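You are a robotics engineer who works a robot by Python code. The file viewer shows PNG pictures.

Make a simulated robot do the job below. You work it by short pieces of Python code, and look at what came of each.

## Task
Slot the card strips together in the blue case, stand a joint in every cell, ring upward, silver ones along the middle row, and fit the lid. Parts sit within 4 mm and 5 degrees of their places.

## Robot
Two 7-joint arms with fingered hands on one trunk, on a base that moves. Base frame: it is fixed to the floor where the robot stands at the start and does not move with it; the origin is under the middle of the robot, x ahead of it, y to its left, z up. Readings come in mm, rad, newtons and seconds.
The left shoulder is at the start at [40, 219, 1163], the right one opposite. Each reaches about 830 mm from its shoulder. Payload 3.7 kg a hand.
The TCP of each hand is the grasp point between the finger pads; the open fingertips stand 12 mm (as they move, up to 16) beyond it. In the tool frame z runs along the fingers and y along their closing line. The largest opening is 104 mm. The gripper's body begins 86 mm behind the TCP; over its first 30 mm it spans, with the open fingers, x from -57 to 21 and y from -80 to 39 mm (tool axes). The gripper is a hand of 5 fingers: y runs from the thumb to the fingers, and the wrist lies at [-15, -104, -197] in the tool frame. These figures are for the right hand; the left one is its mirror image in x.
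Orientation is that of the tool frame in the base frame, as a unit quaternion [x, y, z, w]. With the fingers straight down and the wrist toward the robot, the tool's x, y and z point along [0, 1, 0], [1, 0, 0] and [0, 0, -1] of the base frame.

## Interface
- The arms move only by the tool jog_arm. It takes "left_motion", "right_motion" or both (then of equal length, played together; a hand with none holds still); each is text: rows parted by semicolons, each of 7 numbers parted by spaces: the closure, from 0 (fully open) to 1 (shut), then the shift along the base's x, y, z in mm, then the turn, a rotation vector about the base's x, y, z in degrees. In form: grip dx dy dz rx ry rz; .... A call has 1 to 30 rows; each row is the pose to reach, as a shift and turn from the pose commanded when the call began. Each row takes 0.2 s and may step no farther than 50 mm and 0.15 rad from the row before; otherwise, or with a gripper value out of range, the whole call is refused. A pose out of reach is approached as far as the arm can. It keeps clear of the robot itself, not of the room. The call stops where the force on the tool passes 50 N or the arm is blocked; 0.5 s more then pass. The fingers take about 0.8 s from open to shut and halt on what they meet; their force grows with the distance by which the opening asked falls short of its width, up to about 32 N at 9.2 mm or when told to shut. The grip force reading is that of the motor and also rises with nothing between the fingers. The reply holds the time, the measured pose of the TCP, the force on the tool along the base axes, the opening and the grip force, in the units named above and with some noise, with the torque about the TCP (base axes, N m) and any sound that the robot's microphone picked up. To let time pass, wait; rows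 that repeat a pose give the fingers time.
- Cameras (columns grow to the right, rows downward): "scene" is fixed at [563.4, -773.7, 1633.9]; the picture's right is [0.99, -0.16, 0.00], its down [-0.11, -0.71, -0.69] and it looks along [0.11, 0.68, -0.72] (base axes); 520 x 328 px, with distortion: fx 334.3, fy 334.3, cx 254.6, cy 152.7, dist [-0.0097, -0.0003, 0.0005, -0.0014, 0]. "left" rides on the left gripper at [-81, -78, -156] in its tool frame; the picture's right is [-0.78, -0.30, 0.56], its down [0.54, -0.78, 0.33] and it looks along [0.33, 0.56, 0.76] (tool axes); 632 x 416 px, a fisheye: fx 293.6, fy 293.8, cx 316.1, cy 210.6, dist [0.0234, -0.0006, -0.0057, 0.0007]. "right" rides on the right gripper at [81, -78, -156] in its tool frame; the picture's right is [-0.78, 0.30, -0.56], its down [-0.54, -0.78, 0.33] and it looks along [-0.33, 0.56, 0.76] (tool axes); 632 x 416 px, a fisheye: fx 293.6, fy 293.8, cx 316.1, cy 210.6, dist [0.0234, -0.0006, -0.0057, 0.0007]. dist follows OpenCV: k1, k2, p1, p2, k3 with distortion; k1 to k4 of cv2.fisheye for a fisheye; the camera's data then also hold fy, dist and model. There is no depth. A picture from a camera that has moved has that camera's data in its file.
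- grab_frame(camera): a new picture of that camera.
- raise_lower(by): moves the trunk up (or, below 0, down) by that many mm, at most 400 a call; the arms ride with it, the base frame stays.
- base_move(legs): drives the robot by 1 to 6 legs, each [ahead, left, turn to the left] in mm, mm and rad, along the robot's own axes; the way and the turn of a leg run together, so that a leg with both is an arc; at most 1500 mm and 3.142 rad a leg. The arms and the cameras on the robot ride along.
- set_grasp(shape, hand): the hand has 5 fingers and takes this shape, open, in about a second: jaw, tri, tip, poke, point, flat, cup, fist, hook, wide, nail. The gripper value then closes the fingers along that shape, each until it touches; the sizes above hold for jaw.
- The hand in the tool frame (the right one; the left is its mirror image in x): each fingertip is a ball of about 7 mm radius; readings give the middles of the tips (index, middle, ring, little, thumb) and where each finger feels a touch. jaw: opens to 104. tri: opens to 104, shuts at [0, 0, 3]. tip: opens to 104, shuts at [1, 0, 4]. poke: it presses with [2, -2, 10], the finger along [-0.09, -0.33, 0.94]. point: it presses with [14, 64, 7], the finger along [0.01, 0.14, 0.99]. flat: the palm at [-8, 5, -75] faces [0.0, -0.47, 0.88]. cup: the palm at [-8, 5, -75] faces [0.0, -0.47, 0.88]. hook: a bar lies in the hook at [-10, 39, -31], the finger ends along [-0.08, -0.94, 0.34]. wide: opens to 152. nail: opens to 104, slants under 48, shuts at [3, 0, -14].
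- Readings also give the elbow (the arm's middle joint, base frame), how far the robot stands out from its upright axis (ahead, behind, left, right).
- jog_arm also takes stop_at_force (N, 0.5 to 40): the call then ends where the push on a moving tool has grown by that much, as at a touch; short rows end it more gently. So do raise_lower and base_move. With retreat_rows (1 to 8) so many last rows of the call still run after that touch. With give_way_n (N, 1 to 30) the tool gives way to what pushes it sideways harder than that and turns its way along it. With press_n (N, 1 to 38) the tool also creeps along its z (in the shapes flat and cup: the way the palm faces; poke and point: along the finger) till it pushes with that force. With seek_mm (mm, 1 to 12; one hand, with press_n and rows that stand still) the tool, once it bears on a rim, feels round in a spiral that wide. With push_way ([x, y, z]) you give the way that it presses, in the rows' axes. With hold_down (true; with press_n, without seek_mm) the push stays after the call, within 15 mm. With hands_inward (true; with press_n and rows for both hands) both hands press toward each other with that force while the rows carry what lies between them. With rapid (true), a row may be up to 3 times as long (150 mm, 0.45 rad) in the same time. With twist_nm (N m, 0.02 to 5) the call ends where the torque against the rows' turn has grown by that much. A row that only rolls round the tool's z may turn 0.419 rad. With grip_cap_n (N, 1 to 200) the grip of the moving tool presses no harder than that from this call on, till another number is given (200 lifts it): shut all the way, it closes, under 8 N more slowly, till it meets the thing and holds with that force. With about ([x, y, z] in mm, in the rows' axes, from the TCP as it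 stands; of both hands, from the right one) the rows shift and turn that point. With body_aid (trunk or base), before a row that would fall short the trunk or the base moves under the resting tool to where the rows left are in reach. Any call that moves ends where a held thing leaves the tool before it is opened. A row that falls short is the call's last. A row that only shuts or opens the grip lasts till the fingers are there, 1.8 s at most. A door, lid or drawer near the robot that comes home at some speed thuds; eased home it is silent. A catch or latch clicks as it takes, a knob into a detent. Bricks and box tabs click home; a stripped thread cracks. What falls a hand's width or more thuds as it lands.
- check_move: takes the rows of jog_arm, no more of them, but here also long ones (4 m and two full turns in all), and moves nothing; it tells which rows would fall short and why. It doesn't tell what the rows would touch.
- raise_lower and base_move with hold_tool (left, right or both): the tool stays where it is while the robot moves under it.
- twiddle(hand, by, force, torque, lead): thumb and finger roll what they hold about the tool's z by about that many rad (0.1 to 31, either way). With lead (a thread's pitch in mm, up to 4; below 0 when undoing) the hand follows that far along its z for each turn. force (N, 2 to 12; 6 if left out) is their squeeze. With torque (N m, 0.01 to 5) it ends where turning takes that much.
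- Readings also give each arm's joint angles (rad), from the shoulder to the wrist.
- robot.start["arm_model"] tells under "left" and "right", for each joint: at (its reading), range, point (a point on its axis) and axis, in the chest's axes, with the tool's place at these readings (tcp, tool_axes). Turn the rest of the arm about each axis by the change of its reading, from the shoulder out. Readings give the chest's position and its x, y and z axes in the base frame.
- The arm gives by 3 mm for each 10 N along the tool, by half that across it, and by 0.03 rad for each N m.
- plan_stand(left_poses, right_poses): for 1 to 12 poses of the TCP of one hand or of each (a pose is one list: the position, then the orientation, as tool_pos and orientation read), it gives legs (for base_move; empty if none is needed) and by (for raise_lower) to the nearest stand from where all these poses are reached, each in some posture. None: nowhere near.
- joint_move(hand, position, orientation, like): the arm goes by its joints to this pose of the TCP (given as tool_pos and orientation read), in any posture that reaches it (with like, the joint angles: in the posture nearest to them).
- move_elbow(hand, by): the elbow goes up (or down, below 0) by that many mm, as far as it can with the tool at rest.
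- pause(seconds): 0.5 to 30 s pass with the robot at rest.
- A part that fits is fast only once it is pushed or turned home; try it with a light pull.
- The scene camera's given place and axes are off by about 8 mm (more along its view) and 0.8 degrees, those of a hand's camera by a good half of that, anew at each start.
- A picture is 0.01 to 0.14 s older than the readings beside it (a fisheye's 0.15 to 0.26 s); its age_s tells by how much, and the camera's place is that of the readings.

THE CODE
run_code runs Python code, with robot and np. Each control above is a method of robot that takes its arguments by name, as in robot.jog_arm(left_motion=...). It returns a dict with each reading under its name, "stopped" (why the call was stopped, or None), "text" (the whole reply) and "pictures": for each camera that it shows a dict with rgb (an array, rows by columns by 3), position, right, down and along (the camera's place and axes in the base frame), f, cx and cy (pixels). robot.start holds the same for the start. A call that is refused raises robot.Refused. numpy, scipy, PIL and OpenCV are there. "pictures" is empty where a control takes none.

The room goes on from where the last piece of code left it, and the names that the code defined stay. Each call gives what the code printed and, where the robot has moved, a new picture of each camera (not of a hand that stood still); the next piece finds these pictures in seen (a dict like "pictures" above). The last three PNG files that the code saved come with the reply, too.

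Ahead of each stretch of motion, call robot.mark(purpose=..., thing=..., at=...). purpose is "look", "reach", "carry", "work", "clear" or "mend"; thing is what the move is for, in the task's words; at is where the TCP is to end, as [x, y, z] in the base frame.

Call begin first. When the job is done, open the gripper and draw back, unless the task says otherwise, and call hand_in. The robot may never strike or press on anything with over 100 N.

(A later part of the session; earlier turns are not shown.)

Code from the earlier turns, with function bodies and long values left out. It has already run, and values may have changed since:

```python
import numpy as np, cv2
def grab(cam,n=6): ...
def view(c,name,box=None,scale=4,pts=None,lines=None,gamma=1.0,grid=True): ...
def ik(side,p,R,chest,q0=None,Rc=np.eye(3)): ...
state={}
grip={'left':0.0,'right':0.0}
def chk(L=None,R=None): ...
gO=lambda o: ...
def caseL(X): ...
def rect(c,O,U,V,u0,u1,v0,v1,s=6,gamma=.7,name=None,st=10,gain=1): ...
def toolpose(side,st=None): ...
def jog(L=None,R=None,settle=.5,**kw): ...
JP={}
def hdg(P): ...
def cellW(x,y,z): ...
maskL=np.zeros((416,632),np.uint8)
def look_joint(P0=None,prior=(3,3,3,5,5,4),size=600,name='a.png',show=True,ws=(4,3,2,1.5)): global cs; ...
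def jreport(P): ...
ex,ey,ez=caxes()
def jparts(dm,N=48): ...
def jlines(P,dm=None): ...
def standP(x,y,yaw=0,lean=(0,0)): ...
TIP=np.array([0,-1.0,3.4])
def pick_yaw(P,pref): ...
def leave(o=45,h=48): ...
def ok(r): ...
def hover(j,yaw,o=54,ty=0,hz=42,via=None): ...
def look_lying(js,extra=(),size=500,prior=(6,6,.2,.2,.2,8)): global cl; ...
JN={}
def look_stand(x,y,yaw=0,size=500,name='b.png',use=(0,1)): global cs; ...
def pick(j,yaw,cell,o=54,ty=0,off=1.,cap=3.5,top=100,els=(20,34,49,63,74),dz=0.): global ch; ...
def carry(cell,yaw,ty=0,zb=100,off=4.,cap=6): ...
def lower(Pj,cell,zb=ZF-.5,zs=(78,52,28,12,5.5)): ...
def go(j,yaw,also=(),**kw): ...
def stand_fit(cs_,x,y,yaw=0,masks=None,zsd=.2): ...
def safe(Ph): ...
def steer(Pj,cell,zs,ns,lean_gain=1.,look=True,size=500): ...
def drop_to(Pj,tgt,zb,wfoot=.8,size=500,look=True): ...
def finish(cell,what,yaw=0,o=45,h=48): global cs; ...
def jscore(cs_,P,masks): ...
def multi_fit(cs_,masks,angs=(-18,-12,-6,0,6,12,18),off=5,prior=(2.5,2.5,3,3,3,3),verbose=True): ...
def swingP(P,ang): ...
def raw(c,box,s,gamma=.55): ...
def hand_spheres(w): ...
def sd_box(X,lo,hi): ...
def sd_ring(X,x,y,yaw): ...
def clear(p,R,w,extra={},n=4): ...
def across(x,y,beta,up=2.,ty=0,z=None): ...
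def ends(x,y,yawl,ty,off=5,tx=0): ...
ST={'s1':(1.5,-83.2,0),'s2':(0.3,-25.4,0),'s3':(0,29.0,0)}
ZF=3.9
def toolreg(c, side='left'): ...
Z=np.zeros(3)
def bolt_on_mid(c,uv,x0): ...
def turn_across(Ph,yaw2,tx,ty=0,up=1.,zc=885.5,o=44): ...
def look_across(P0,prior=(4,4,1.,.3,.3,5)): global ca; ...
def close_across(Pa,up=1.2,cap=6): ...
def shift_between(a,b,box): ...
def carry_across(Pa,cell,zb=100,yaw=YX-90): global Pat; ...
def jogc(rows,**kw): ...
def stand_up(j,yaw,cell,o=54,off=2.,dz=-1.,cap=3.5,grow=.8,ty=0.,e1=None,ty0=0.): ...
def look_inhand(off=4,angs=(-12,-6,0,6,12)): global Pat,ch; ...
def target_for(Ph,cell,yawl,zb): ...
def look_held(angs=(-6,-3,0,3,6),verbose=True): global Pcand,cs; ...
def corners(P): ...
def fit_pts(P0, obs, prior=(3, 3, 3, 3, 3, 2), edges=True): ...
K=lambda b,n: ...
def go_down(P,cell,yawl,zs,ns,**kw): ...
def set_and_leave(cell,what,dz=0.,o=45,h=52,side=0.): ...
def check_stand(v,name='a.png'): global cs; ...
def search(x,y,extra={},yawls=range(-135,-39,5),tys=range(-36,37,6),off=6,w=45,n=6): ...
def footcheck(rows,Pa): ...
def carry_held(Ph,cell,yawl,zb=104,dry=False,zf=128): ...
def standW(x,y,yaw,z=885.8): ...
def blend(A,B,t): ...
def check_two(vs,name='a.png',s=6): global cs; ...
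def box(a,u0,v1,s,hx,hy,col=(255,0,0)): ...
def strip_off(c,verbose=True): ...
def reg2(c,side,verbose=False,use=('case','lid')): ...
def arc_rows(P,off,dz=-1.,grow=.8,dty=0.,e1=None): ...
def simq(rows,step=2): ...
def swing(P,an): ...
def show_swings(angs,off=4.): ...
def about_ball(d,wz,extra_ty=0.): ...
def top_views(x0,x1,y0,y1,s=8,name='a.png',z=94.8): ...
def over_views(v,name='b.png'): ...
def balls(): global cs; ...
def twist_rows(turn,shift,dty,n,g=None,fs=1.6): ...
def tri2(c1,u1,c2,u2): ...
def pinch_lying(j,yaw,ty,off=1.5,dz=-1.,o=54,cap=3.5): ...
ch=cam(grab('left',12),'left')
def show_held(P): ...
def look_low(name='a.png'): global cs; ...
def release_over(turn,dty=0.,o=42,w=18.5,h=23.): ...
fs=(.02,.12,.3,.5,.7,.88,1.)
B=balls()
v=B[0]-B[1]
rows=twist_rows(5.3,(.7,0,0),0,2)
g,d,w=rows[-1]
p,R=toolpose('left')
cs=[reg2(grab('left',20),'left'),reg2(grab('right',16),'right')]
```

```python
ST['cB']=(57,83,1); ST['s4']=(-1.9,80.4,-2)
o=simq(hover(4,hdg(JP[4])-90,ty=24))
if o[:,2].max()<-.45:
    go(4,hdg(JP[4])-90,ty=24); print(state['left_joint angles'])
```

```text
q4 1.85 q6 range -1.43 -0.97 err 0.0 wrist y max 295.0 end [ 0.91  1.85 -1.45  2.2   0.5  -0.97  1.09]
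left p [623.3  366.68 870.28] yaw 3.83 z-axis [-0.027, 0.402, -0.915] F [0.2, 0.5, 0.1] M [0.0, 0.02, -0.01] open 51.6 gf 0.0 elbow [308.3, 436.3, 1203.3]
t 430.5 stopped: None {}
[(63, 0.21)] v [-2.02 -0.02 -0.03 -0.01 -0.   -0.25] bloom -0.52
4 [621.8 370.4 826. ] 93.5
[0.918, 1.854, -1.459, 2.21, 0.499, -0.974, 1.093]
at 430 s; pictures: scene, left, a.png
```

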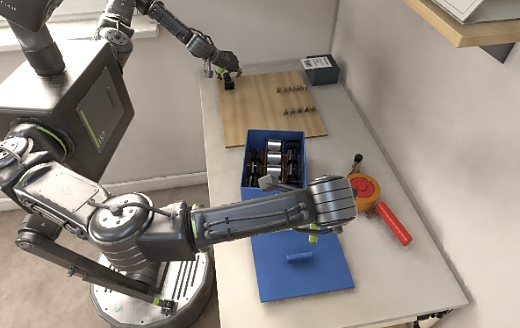

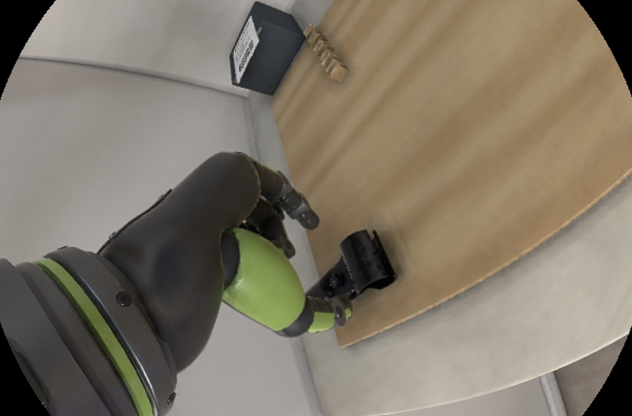

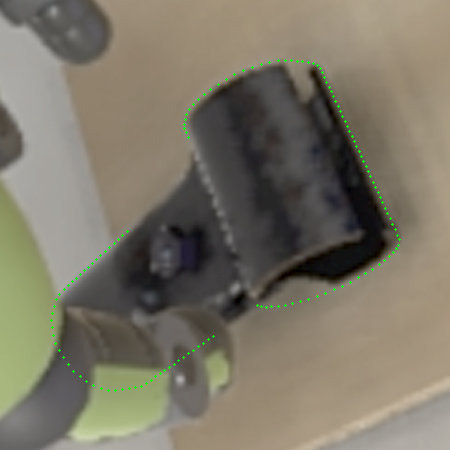

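```python
JP[4]=JN[4]
pinch_lying(4,hdg(JP[4])-90,24,off=2.5)
robot.mark(purpose='carry',thing='black joint',at=[float(a) for a in cellW(-55.3,82.7,88)])
rows=arc_rows(JP[4],2.5,dty=9.,grow=-.3,e1=38); simq(rows)
jogc(rows,settle=.5); Ph=look_inhand(4,angs=(-6,0,6,12,18))
view(ch,'c.png',(285,205,425,325),6,gamma=.5,lines=jlines(Ph),grid=False);
```

```text
left p [623.94 367.83 827.51] yaw 3.69 z-axis [-0.026, 0.408, -0.913] F [0.0, 0.2, -0.2] M [-0.03, 0.0, -0.01] open 36.9 gf 3.4 elbow [331.3, 436.5, 1189.3]
t 433.7 stopped: None {'left_touch': [[-0.9, 20.5, 4.3], None, None, None, [-0.4, -19.6, 2.5]]}
  joints [0.874, 1.77, -1.548, 2.145, 0.347, -0.949, 1.223]
q4 2.1 q6 range -1.05 -0.91 err 0.0 wrist y max 343.0 end [ 0.89  1.94 -1.45  2.1   0.46 -0.91  0.96]
left p [618.7  445.05 891.62] yaw 3.67 z-axis [-0.035, 0.547, -0.836] F [0.4, -0.5, -0.7] M [-0.04, -0.03, -0.01] open 36.6 gf 4.2 elbow [288.4, 430.3, 1227.5]
t 435.8 stopped: None {'left_touch': [[-0.1, 20.4, 4.4], None, None, None, [-0.3, -19.6, 3.1]]}
  joints [0.871, 1.948, -1.442, 2.117, 0.459, -0.904, 0.977]
[(-6, np.float64(-3.7), 44), (0, np.float64(2.2), 107), (6, np.float64(2.9), 111), (12, np.float64(10.6), 46), (18, np.float64(17.9), 37)]
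pinch in joint frame [-3.4 -0.5 -0. ] lean (swing, along closing) [2.9 0.3] ring [618.1 447.  885.4]
at 436 s; pictures: scene, left, c.png
```

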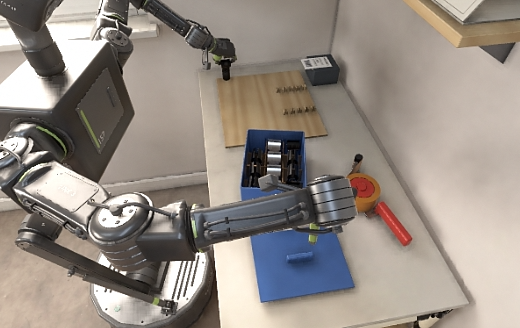

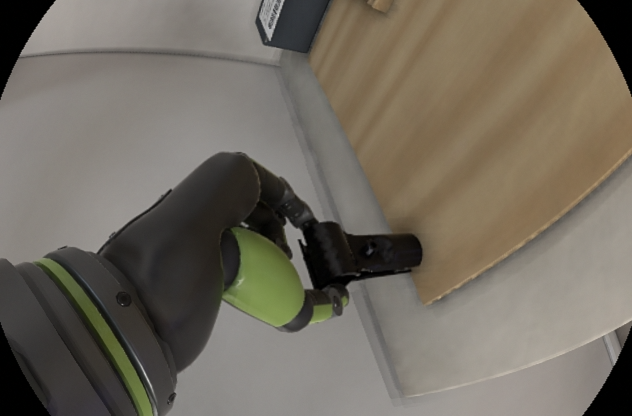

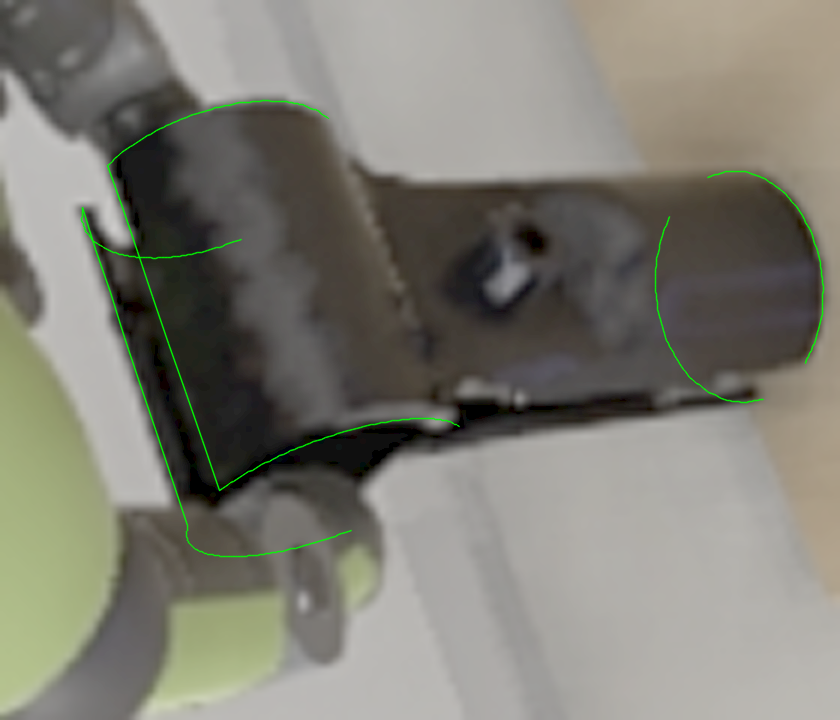

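```python
for yl in(38,41,44,47): print(yl,clear(*target_for(Ph,(-55.2,82.4),yl,ZF)[0],41.5,n=4))
rows=carry_held(Ph,(-55.2,82.4),43,zb=116,dry=True); o=simq(rows); chk(rows)
T=target_for(Ph,(-55.2,82.4),43,ZF)[0]; ch_=np.array(state['chest position']); Rc_=np.array(state['chest axes']).T
for yl,ty,off in((43,28,3),(43,24,3),(-5,20,21),(55,10,21),(55,0,21)):
    p_,R_=ends(-55.2,82.4,yl,ty,off); q,e,pp=ik('left',p_,R_,ch_,np.array([1.1,.6,-1.3,2.1,.3,-1.9,1.6]),Rc_); print(yl,ty,q.round(2),round(e,1),pp[3].round(0),pp[5].round(0))
```

```text
38 [(-2.1, 's4', 'index0'), (-0.4, 'wall-x', 'thumb0'), (2.9, 'rib+y-1', 'index0'), (5.7, 'b4', 'thumb0')]
41 [(-0.6, 's4', 'index0'), (1.3, 'wall-x', 'thumb0'), (1.9, 'rib+y-1', 'index0'), (4.2, 'b4', 'thumb0')]
44 [(0.8, 's4', 'index0'), (1.1, 'rib+y-1', 'index0'), (2.7, 'b4', 'thumb0'), (3.0, 'wall-x', 'thumb0')]
47 [(0.5, 'rib+y-1', 'index0'), (1.2, 'b4', 'thumb0'), (2.4, 's4', 'index0'), (4.3, 'wall-x', 'thumb0')]
rows 17 foot clearance (15.5, 'wall+y') hand [(0.0, 's4', 'index0'), (2.8, 'b4', 'thumb0'), (3.3, 'rib+y-1', 'index0')]
q4 1.62 q6 range -1.96 -0.91 err 0.0 wrist y max 343.0 end [ 1.94  0.27 -1.99  1.62  1.5  -1.95  1.8 ]
every row is in reach
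left fingertips at the last pose, as now bent (base frame): [[698.0, -24.0, 998.0], [684.0, -57.0, 1053.0], [676.0, -49.0, 1067.0], [672.0, -44.0, 1078.0], [653.0, -50.0, 999.0]]
43 28 [ 1.59  0.31 -1.88  1.61  1.2  -1.96  1.9 ] 0.0 [ 602.  119. 1160.] [ 626. -159. 1072.]
43 24 [ 1.56  0.35 -1.83  1.67  1.14 -1.96  1.93] 0.0 [ 602.  135. 1153.] [ 620. -148. 1077.]
-5 20 [ 1.19  0.66 -1.36  2.11  0.57 -1.8   1.09] 0.0 [ 567.  234. 1068.] [ 560.  -57. 1099.]
55 10 [ 1.56  0.46 -1.74  1.79  1.14 -1.96  2.23] 0.0 [ 599.  167. 1155.] [ 612. -122. 1106.]
55 0 [ 1.46  0.55 -1.63  1.94  0.98 -1.96  2.31] 0.0 [ 592.  197. 1130.] [ 589.  -96. 1106.]
at 436 s; pictures: scene
```

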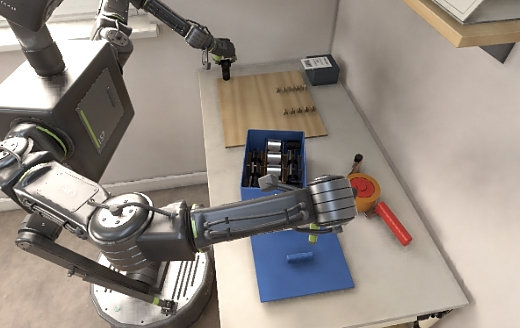

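```python
robot.mark(purpose='carry',thing='black joint',at=[float(a) for a in target_for(Ph,(-55.2,82.4),45,ZF)[0][0]])
P=carry_held(Ph,(-55.2,82.4),45,zb=116)
```

```text
rows 17 foot clearance (15.6, 'wall+y') hand [(0.9, 's4', 'index0'), (1.9, 'b4', 'thumb0'), (3.0, 'rib+y-1', 'index0')]
left p [ 678.88  -41.22 1000.91] yaw 31.15 z-axis [-0.261, 0.428, -0.865] F [-0.4, -0.2, -1.0] M [-0.01, -0.02, 0.02] open 35.1 gf 6.0 elbow [573.7, 99.7, 1292.7]
t 440.6 stopped: None {'left_touch': [[-0.2, 19.6, 3.6], None, None, None, [0.2, -19.9, 2.9]]}
  joints [2.035, 0.218, -2.119, 1.618, 1.618, -1.845, 1.824]
as held:
ring [-52.5  81.1 191.7] foot [-52.1  81.  115.7] foot lean x,y deg [ 0.3 -0. ] ring axis deg 44.8
  pinch in joint frame [-2.  -0.9  0.4]
[(68, -6, -5.0), (65, -3, -2.5), (98, 0, 2.3), (132, 3, 3.7), (132, 6, 5.1)]
best:
ring [-52.5  81.1 190.9] foot [-57.1  85.7 115.2] foot lean x,y deg [-3.5  3.4] ring axis deg 44.9
  pinch in joint frame [-2.7 -1.   0.2]
at 441 s; pictures: scene, left, a.png
```

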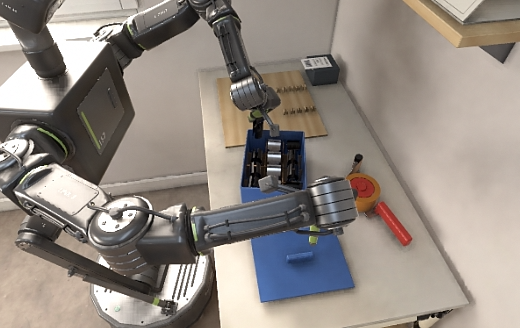

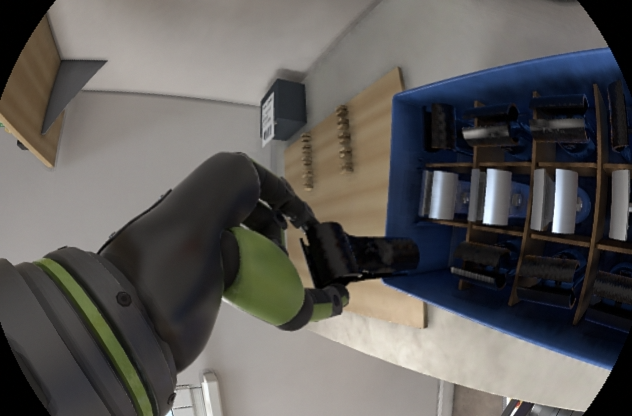

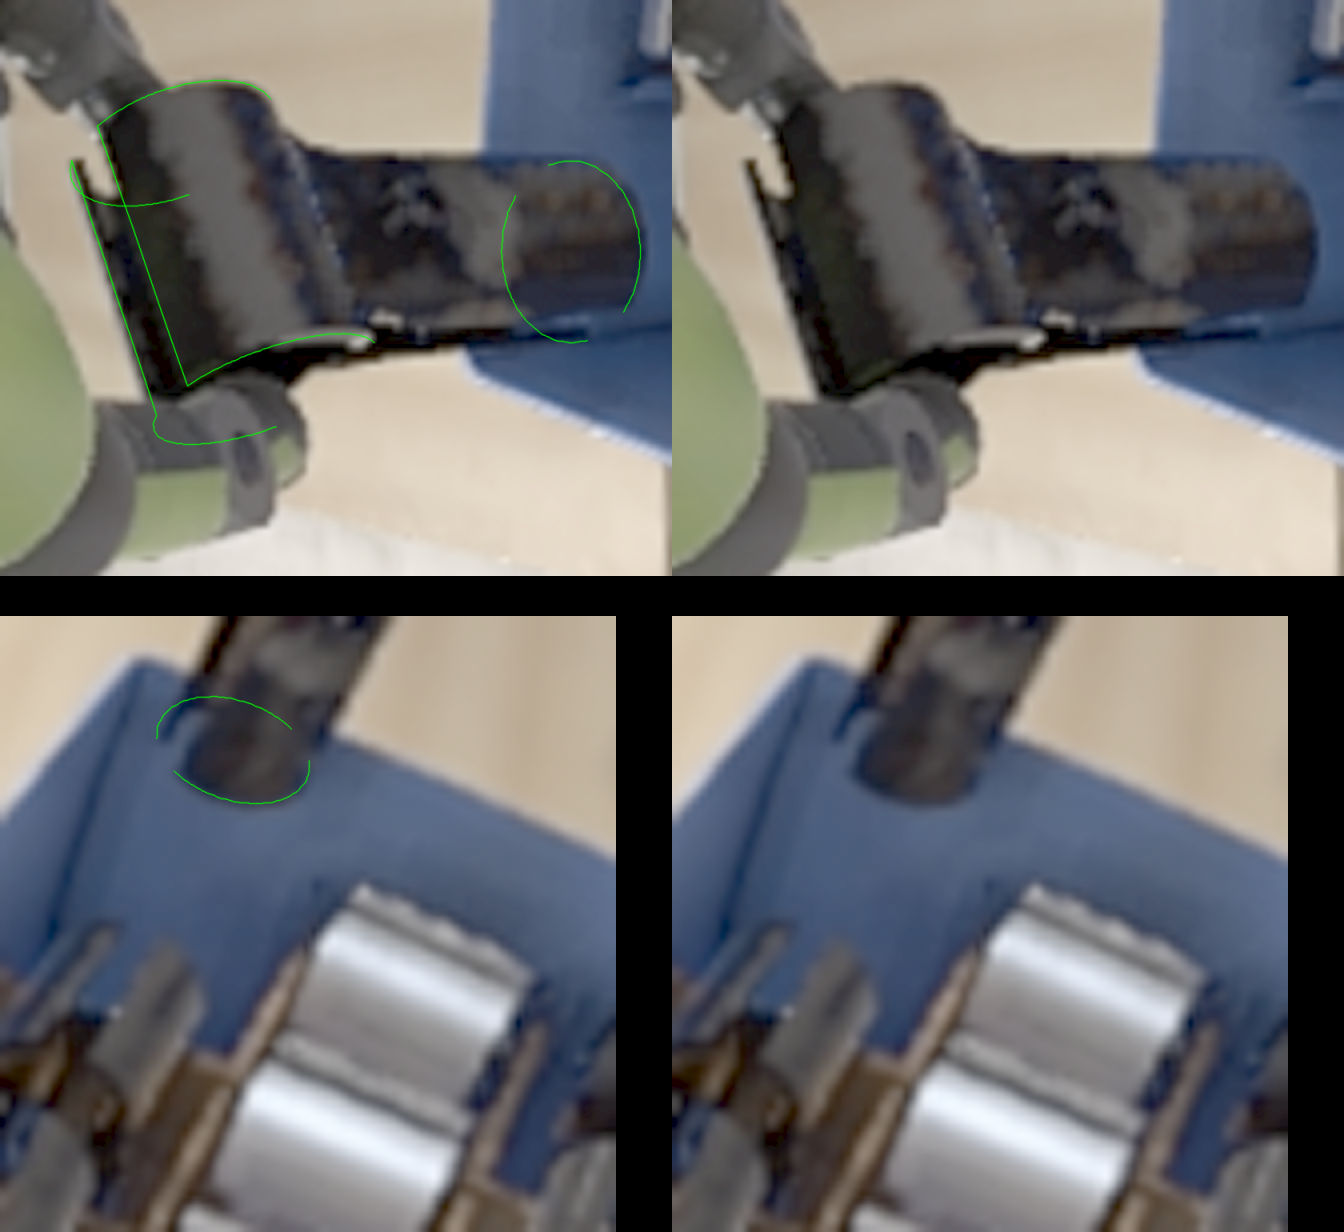

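```python
P=blend(Pcand[3],Pcand[6],.55)
pr,Rr=toolreg(cs[0]); Pat=(Rr.T@(P[0]-pr),Rr.T@P[1])
d=strip_off(cs[0],False); print(d); P=(P[0]-ex*d[0]-ey*d[1],P[1])
go_down(P,(-55.2,82.4),45,(76,28),(2,2))
P0=look_low()
```

```text
[-0.25  1.5 ]
ball z at the end [-56.   83.  106.6]
left p [675.63 -36.81 913.11] yaw 31.12 z-axis [-0.231, 0.376, -0.897] F [0.3, -0.3, -1.0] M [0.01, 0.0, -0.01] open 35.1 gf 6.1 elbow [586.8, 99.9, 1253.9]
t 441.8 stopped: None {'left_touch': [[0.4, 19.8, 4.4], None, None, None, [0.8, -19.9, 2.8]]}
  joints [1.901, 0.222, -2.206, 1.682, 1.504, -1.686, 2.0]
strip offset left [ 0.5 -1.2]
strip offset right [-0.4  0. ]
ring [-56.7  85.  101.6] foot [-57.3  85.   25.6] foot lean x,y deg [-0.4  0. ] ring axis deg 44.9
  pinch in joint frame [-4.1 -1.2  0.9]
ball mid [[-57.4  84.8 105.7]] reading [[-56.9  83.6 105.7]]
ring [-56.6  85.1 101.2] foot [-57.   85.2  25.2] foot lean x,y deg [-0.3  0. ] ring axis deg 44.7
  pinch in joint frame [-4.5 -1.3  0.9]
[(3.8, 'wall-x', 'thumb0'), (5.2, 'wall+y', 'index0'), (18.0, 'b4', 'thumb0')]
at 442 s; pictures: scene, left, a.png
```

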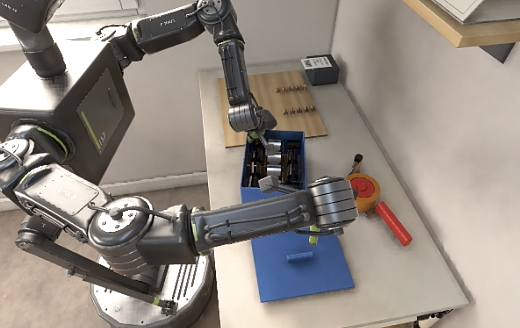

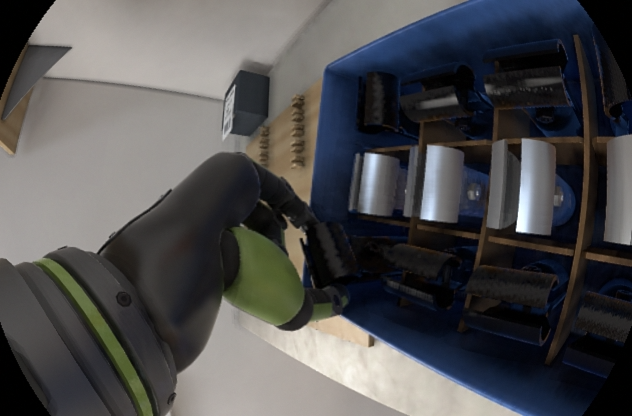

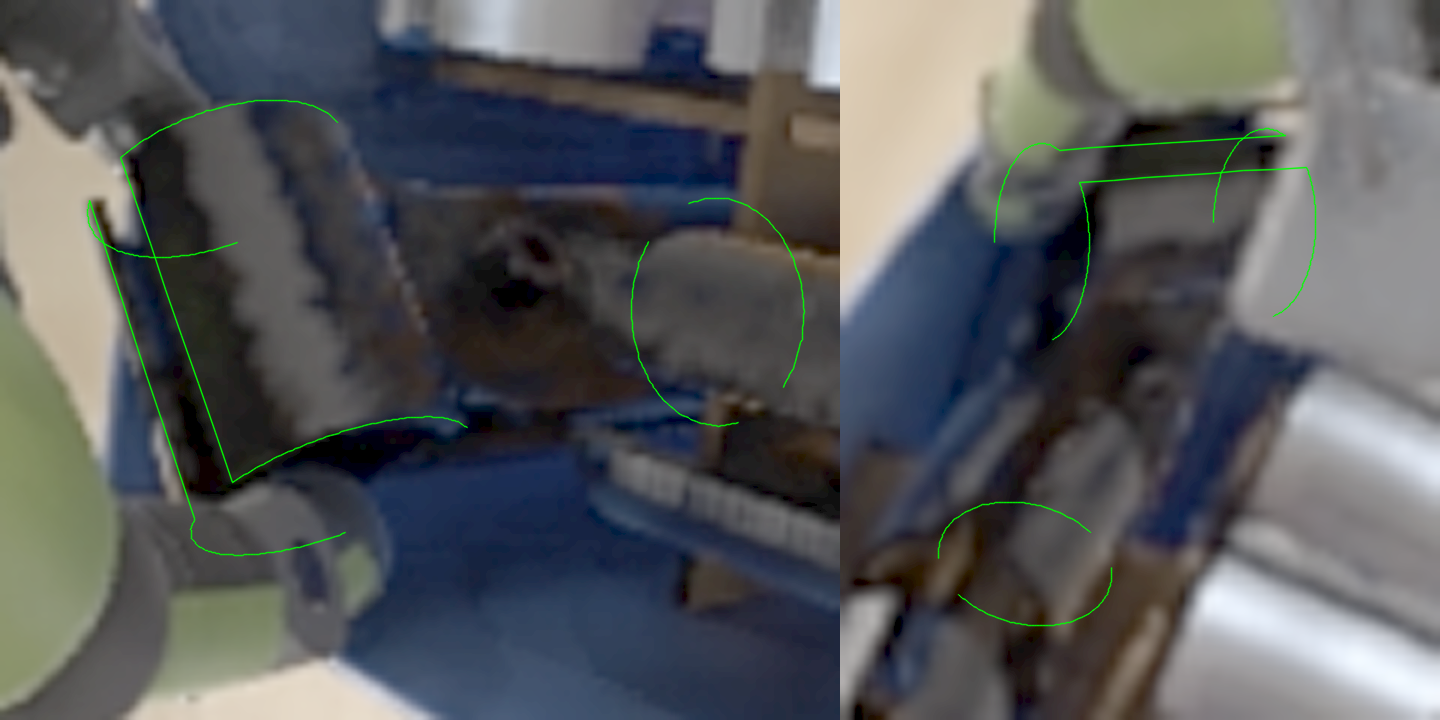

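```python
d=ex*(1.3)+ey*(-1.9)
r=jog([(1.0,d+[0,0,-6],Z),(1.0,d+[0,0,-14],Z),(1.0,d+[0,0,-20],Z),(1.0,d+[0,0,-23.8],Z)],stop_at_force=3.5,settle=.4)
P0=look_low(); pr,Rr=toolreg(cs[0]); print(clear(pr,Rr,41.5,n=4))
```

```text
left p [677.17 -35.99 890.56] yaw 31.06 z-axis [-0.229, 0.375, -0.898] F [-0.2, -0.3, -1.1] M [-0.02, 0.0, 0.01] open 35.6 gf 5.9 elbow [594.0, 99.0, 1227.2]
t 443.2 stopped: None {'left_touch': [[0.0, 19.7, 4.4], None, None, None, [-0.1, -19.8, 3.3]]}
strip offset left [0.8 0.8]
strip offset right [-0.5  0. ]
ring [-55.7  84.2  79. ] foot [-56.   84.1   3. ] foot lean x,y deg [-0.3 -0. ] ring axis deg 44.8
  pinch in joint frame [-4.1  0.4 -0.4]
ball mid [[-56.3  84.   83.2]] reading [[-55.6  84.7  83.2]]
ring [-55.3  84.1  78.5] foot [-56.1  84.2   2.5] foot lean x,y deg [-0.7  0.1] ring axis deg 44.9
  pinch in joint frame [-4.6  0.2 -0.7]
[(2.4, 'rib+y-1', 'index0'), (3.5, 's4', 'index0'), (3.5, 'wall-x', 'thumb0')]
[(-0.4, 'rib+y-1', 'index0'), (1.6, 'wall-x', 'thumb0'), (3.6, 'wall+y', 'index0'), (3.8, 's4', 'index0')]
at 443 s; pictures: scene, left, a.png
```

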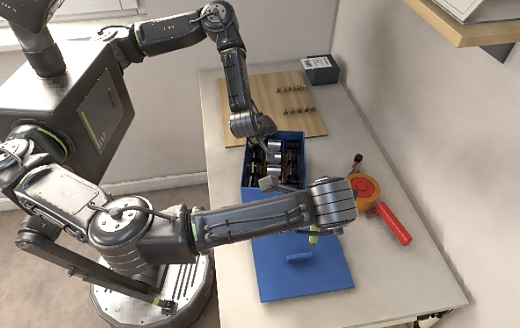

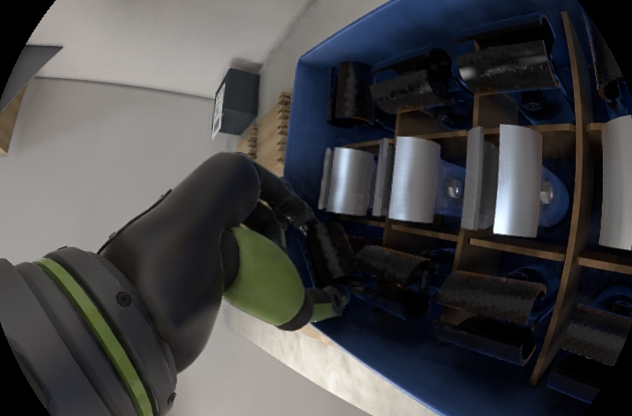

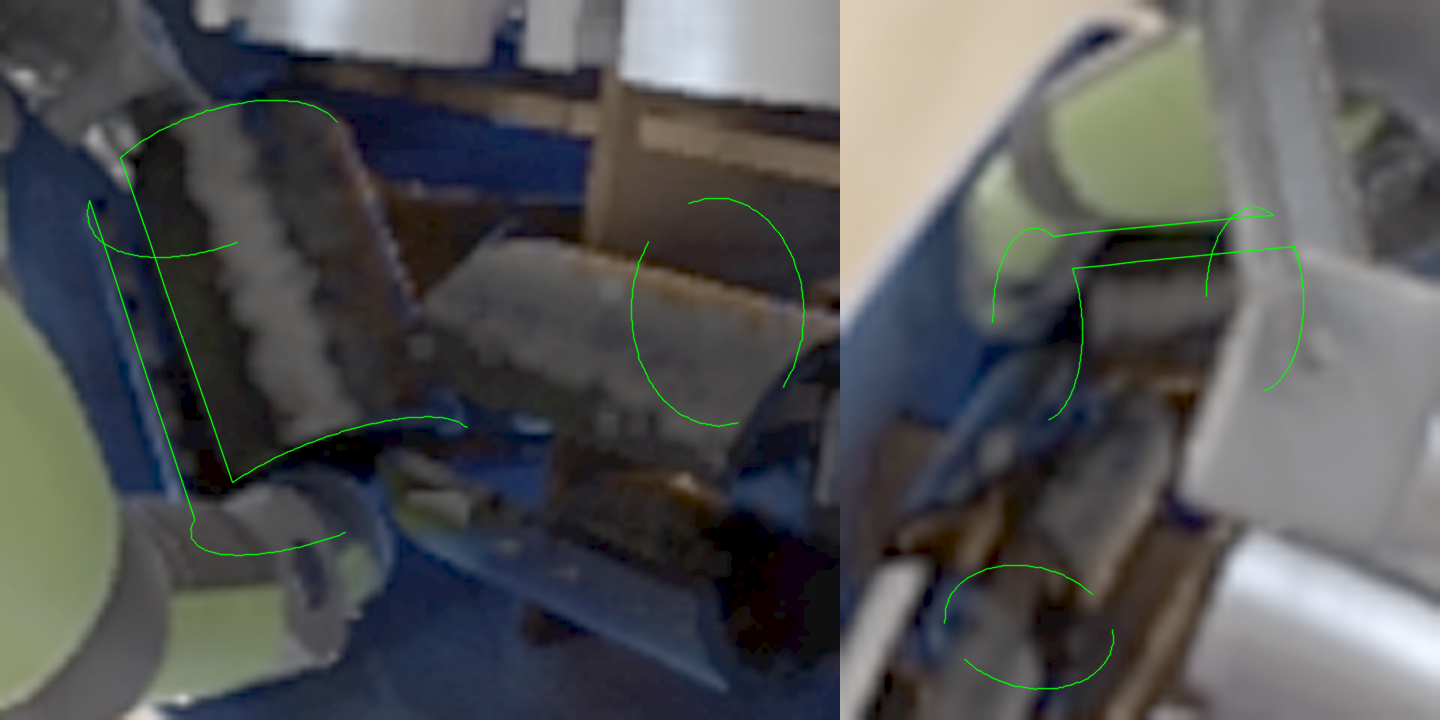

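```python
d=ex*(.4)+ey*(-1.1)
r=jog([(1.0,d+[0,0,-.6],Z),(1.0,d+[0,0,-2.3],Z)],settle=.2)
cs=[reg2(grab('left',12),'left'),cs[1]]; pr,Rr=toolreg(cs[0]); print('ball mid',caseL(pr+Rr@TIP).round(1))
rows=release_over(-44,dty=-14,h=23.5)
jogc(rows,settle=.5)
B=balls(); v=B[0]-B[1]; print('line',np.degrees(np.arctan2(v[1],v[0])).round(1),'rho',np.linalg.norm(v)/2)
top_views(-90,-15,45,118); over_views((-55.3,83,45))
print(stand_fit(cs,-55.3,83,45,masks=[maskL,None])[1:])
```

```text
left p [675.82 -36.31 890.39] yaw 31.02 z-axis [-0.23, 0.376, -0.898] F [0.4, -0.8, -1.7] M [0.01, -0.03, -0.01] open 36.0 gf 5.8 elbow [593.2, 99.2, 1225.8]
t 443.8 stopped: None {'left_touch': [[-0.5, 19.9, 3.3], None, None, None, [-0.7, -20.1, 2.8]]}
strip offset left [-2.2  0.6]
ball mid [[-55.5  83.5  83.6]]
[(0.0, 'rib+y-1', 'index0'), (2.5, 'wall-x', 'thumb0'), (3.1, 'wall-x', 'thumb0'), (5.1, 'wall-x', 'thumb0'), (5.3, 'wall-x', 'thumb0'), (6.0, 'wall-x', 'thumb0'), (5.5, 'wall-x', 'thumb0'), (4.6, 'wall-x', 'thumb0'), (4.1, 'wall-x', 'thumb0'), (4.0, 'wall-x', 'thumb0')]
q4 1.65 q6 range -1.72 -1.24 err 0.0 wrist y max -39.0 end [ 1.98  0.59 -2.23  2.14  0.94 -1.24  1.68]
left p [674.93 -39.2  914.03] yaw -12.58 z-axis [0.041, 0.204, -0.978] F [0.8, 0.2, 0.4] M [0.03, 0.02, 0.01] open 18.4 gf 0.1 elbow [573.4, 216.2, 1253.0]
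t 447.3 stopped: None {}
  joints [1.96, 0.597, -2.203, 2.147, 0.941, -1.276, 1.679]
strip offset left [ 0.  -0.4]
strip offset right [-0.4  0. ]
balls [[-40.3, 81.3, 107.4], [-72.3, 81.2, 108.9]] mid [-56.3  81.2 108.2]
line 0.0 rho 16.01811474549986
(array([-55.2,  83. ,  79.9]), np.float64(46.7))
at 447 s; pictures: scene, left, a.png, b.png
```

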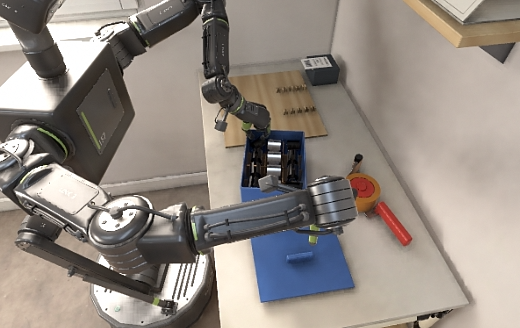

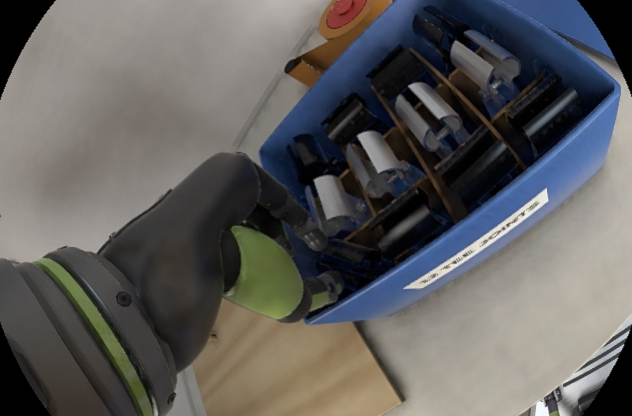

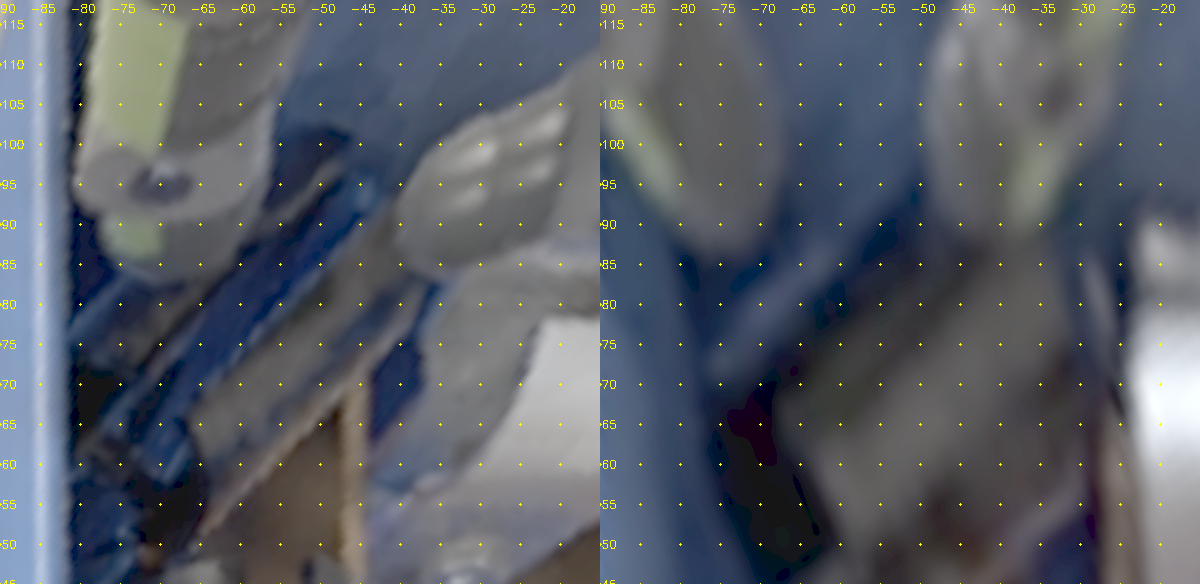

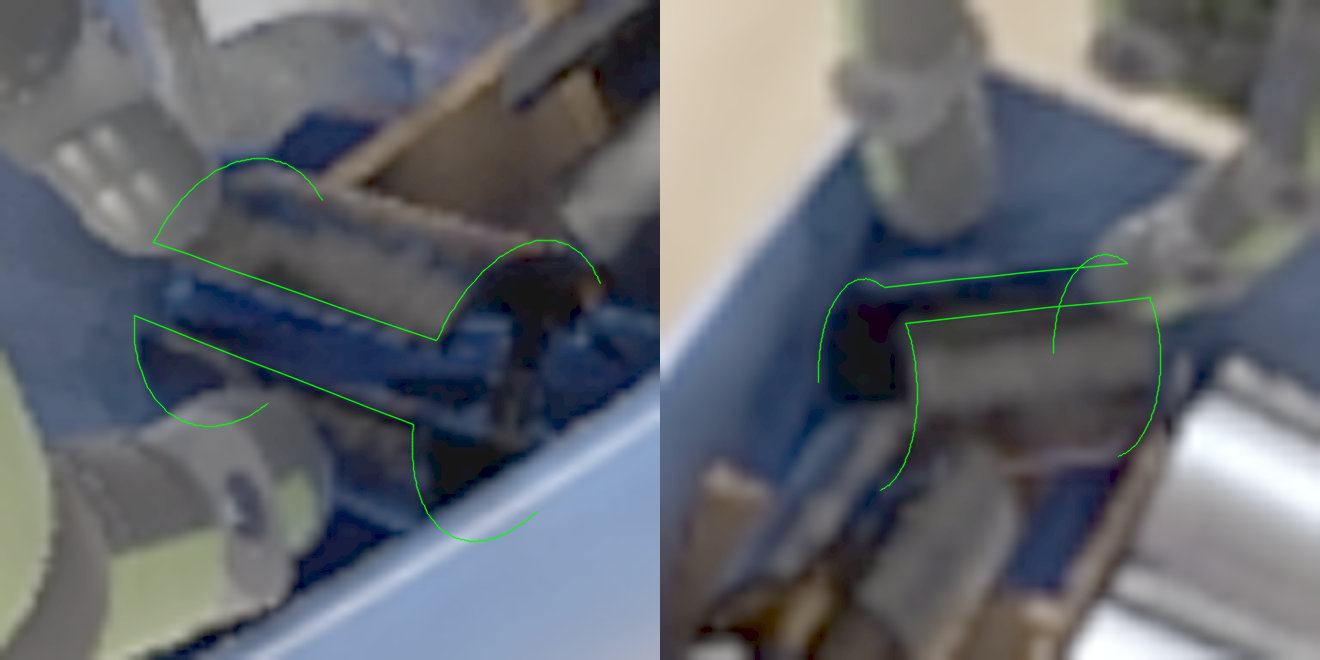

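```python
p,R=toolpose('left'); robot.mark(purpose='work',thing='black joint',at=[float(a) for a in p+[0,0,-7]])
g=grip['left']; d=ex*1.0+ey*1.6
rows=[(g,*about_ball(d*.7+[0,0,-4.],0)),(g,*about_ball(d+[0,0,-7.],2))]+[(g,*about_ball(d+[0,0,-7.3],44*f,-6*f)) for f in(.15,.32,.49,.66,.82,.94,1.)]
simq(rows); chk(rows)
r=jog(rows,settle=.4)
B=balls(); v=B[0]-B[1]; print('line',np.degrees(np.arctan2(v[1],v[0])).round(1),'rho',np.linalg.norm(v)/2,state['left_joint angles'])
top_views(-90,-15,45,118); over_views((-55.3,83,90))
```

```text
q4 1.94 q6 range -1.59 -1.27 err 0.0 wrist y max -42.0 end [ 1.86  0.46 -2.1   1.94  1.23 -1.59  2.26]
every row is in reach
left fingertips at the last pose, as now bent (base frame): [[689.0, -27.0, 902.0], [672.0, -35.0, 954.0], [660.0, -23.0, 964.0], [654.0, -15.0, 971.0], [661.0, -44.0, 903.0]]
left p [676.72 -35.55 905.71] yaw 31.43 z-axis [-0.055, 0.092, -0.994] F [0.3, 0.0, 2.2] M [0.03, 0.0, 0.01] open 18.4 gf 0.0 elbow [589.6, 170.1, 1228.3]
t 449.6 stopped: None {'left_touch': [[3.8, 17.4, 11.2], None, None, None, [-3.9, -15.3, 8.2]]}
strip offset left [0.2 1.5]
strip offset right [-0.5  0. ]
balls [[-41.7, 96.4, 99.0], [-66.8, 71.8, 100.2]] mid [-54.3  84.1  99.6]
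line 44.3 rho 17.56231761471134 [1.838, 0.464, -2.079, 1.951, 1.211, -1.618, 2.269]
at 450 s; pictures: scene, left, a.png, b.png
```

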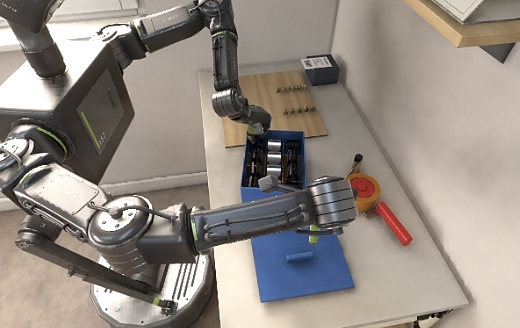

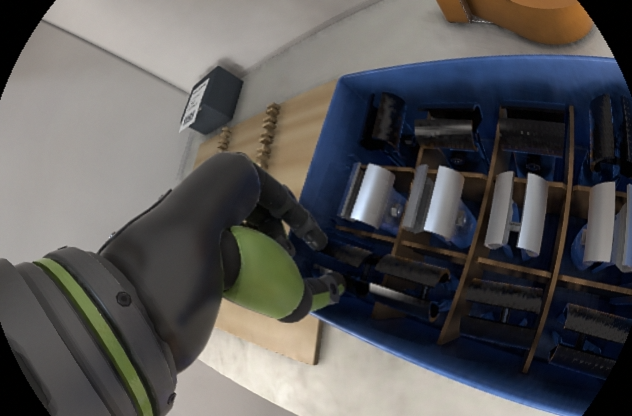

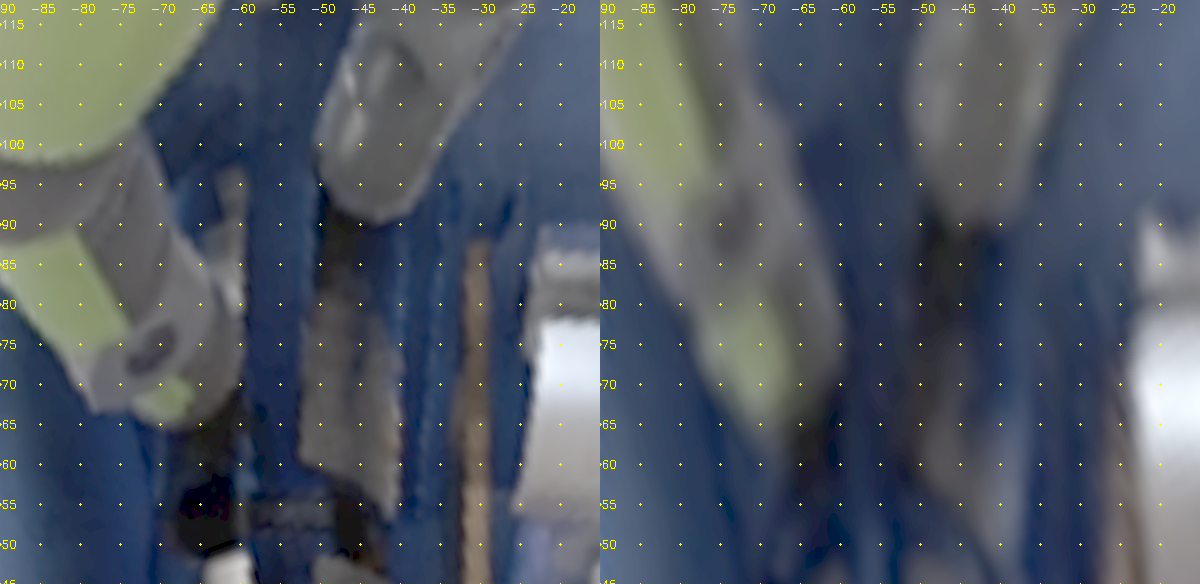

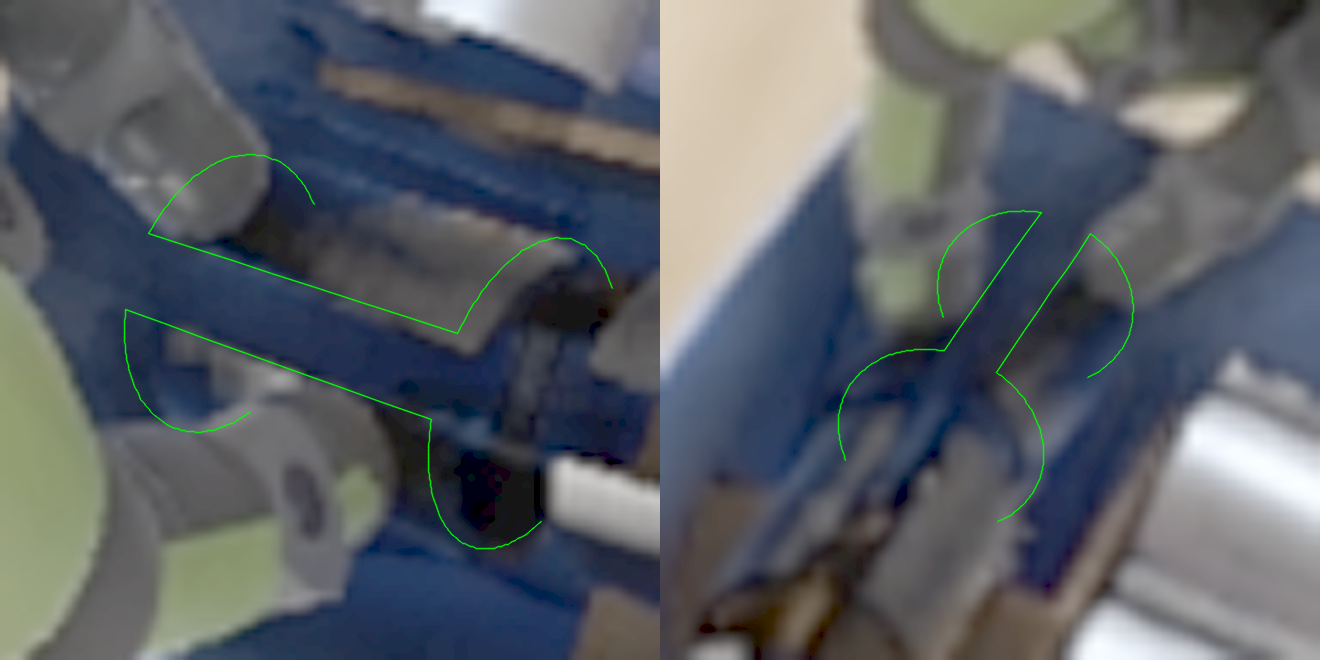

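```python
rows=twist_rows(2.2,(-.3,.3,0),0,2)
r=jog(rows,settle=.1)
p,R=toolpose('left'); robot.mark(purpose='clear',thing='black joint',at=[float(a) for a in p+[0,10,62]]); g=grip['left']
rows=[(g,*about_ball([0,0,6],0)),(g,*about_ball([0,0,20],-1)),(gO(30),*about_ball([0,3,40],-6)),(gO(40),*about_ball([0,8,56],-12)),(gO(44),*about_ball([0,10,62],-15))]
r=jog(rows,settle=.4)
cs=[reg2(grab('left',30),'left',verbose=True),reg2(grab('right',30),'right',verbose=True)]; print(caseL(cs[0]['position']))
rect(cs[0],cellW(0,0,94.8),ex,ey,-90,90,-115,115,s=5,gamma=.45,name='a.png',st=5); rect(cs[1],cellW(0,0,94.8),ex,ey,-90,90,-115,115,s=5,gamma=.45,name='b.png',st=5);
```

```text
left p [677.   -35.27 906.5 ] yaw 33.48 z-axis [-0.058, 0.086, -0.995] F [0.7, 0.8, 1.0] M [0.03, 0.0, 0.01] open 18.4 gf 0.0 elbow [593.8, 170.7, 1227.9]
t 450.6 stopped: None {'left_touch': [[4.8, 16.3, 10.5], None, None, None, [-5.9, -12.6, 8.4]]}
left p [676.17 -24.27 969.73] yaw 18.53 z-axis [-0.037, 0.101, -0.994] F [-0.7, -0.9, -0.1] M [-0.02, 0.0, 0.01] open 43.1 gf 0.0 elbow [572.8, 211.4, 1263.8]
t 452.1 stopped: None {}
  strips x {-1: [-1.9, -1.6, -1.6, -1.1, -0.9, -0.6, -0.4, 0.0, 0.0, 0.5, 1.0, 1.1], 0: [], 1: [-1.1, -0.5, 0.0, 0.1, 0.5]}
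  strips y {-1: [1.0, 0.9, 0.9, 0.6, 0.2, 0.1, 0.1, -0.4, -0.5, -0.8, -0.6], 0: [1.4, 1.2, 1.0, 1.0, 0.2, 0.1, -0.1, -0.5, -0.5, -0.9, -1.0], 1: [1.0, 0.9, -0.6]}
strip offset left [-0.4  0.1]
  strips x {-1: [-0.2, -0.2, -0.4, -0.2, -0.4, -0.2], 0: [], 1: [-0.4, -0.5, -0.8, -0.4, -0.6, -1.0]}
  strips y {-1: [], 0: [], 1: []}
strip offset right [-0.4  0. ]
[[-76.01 -27.9  313.08]]
at 452 s; pictures: scene, left, a.png, b.png
```

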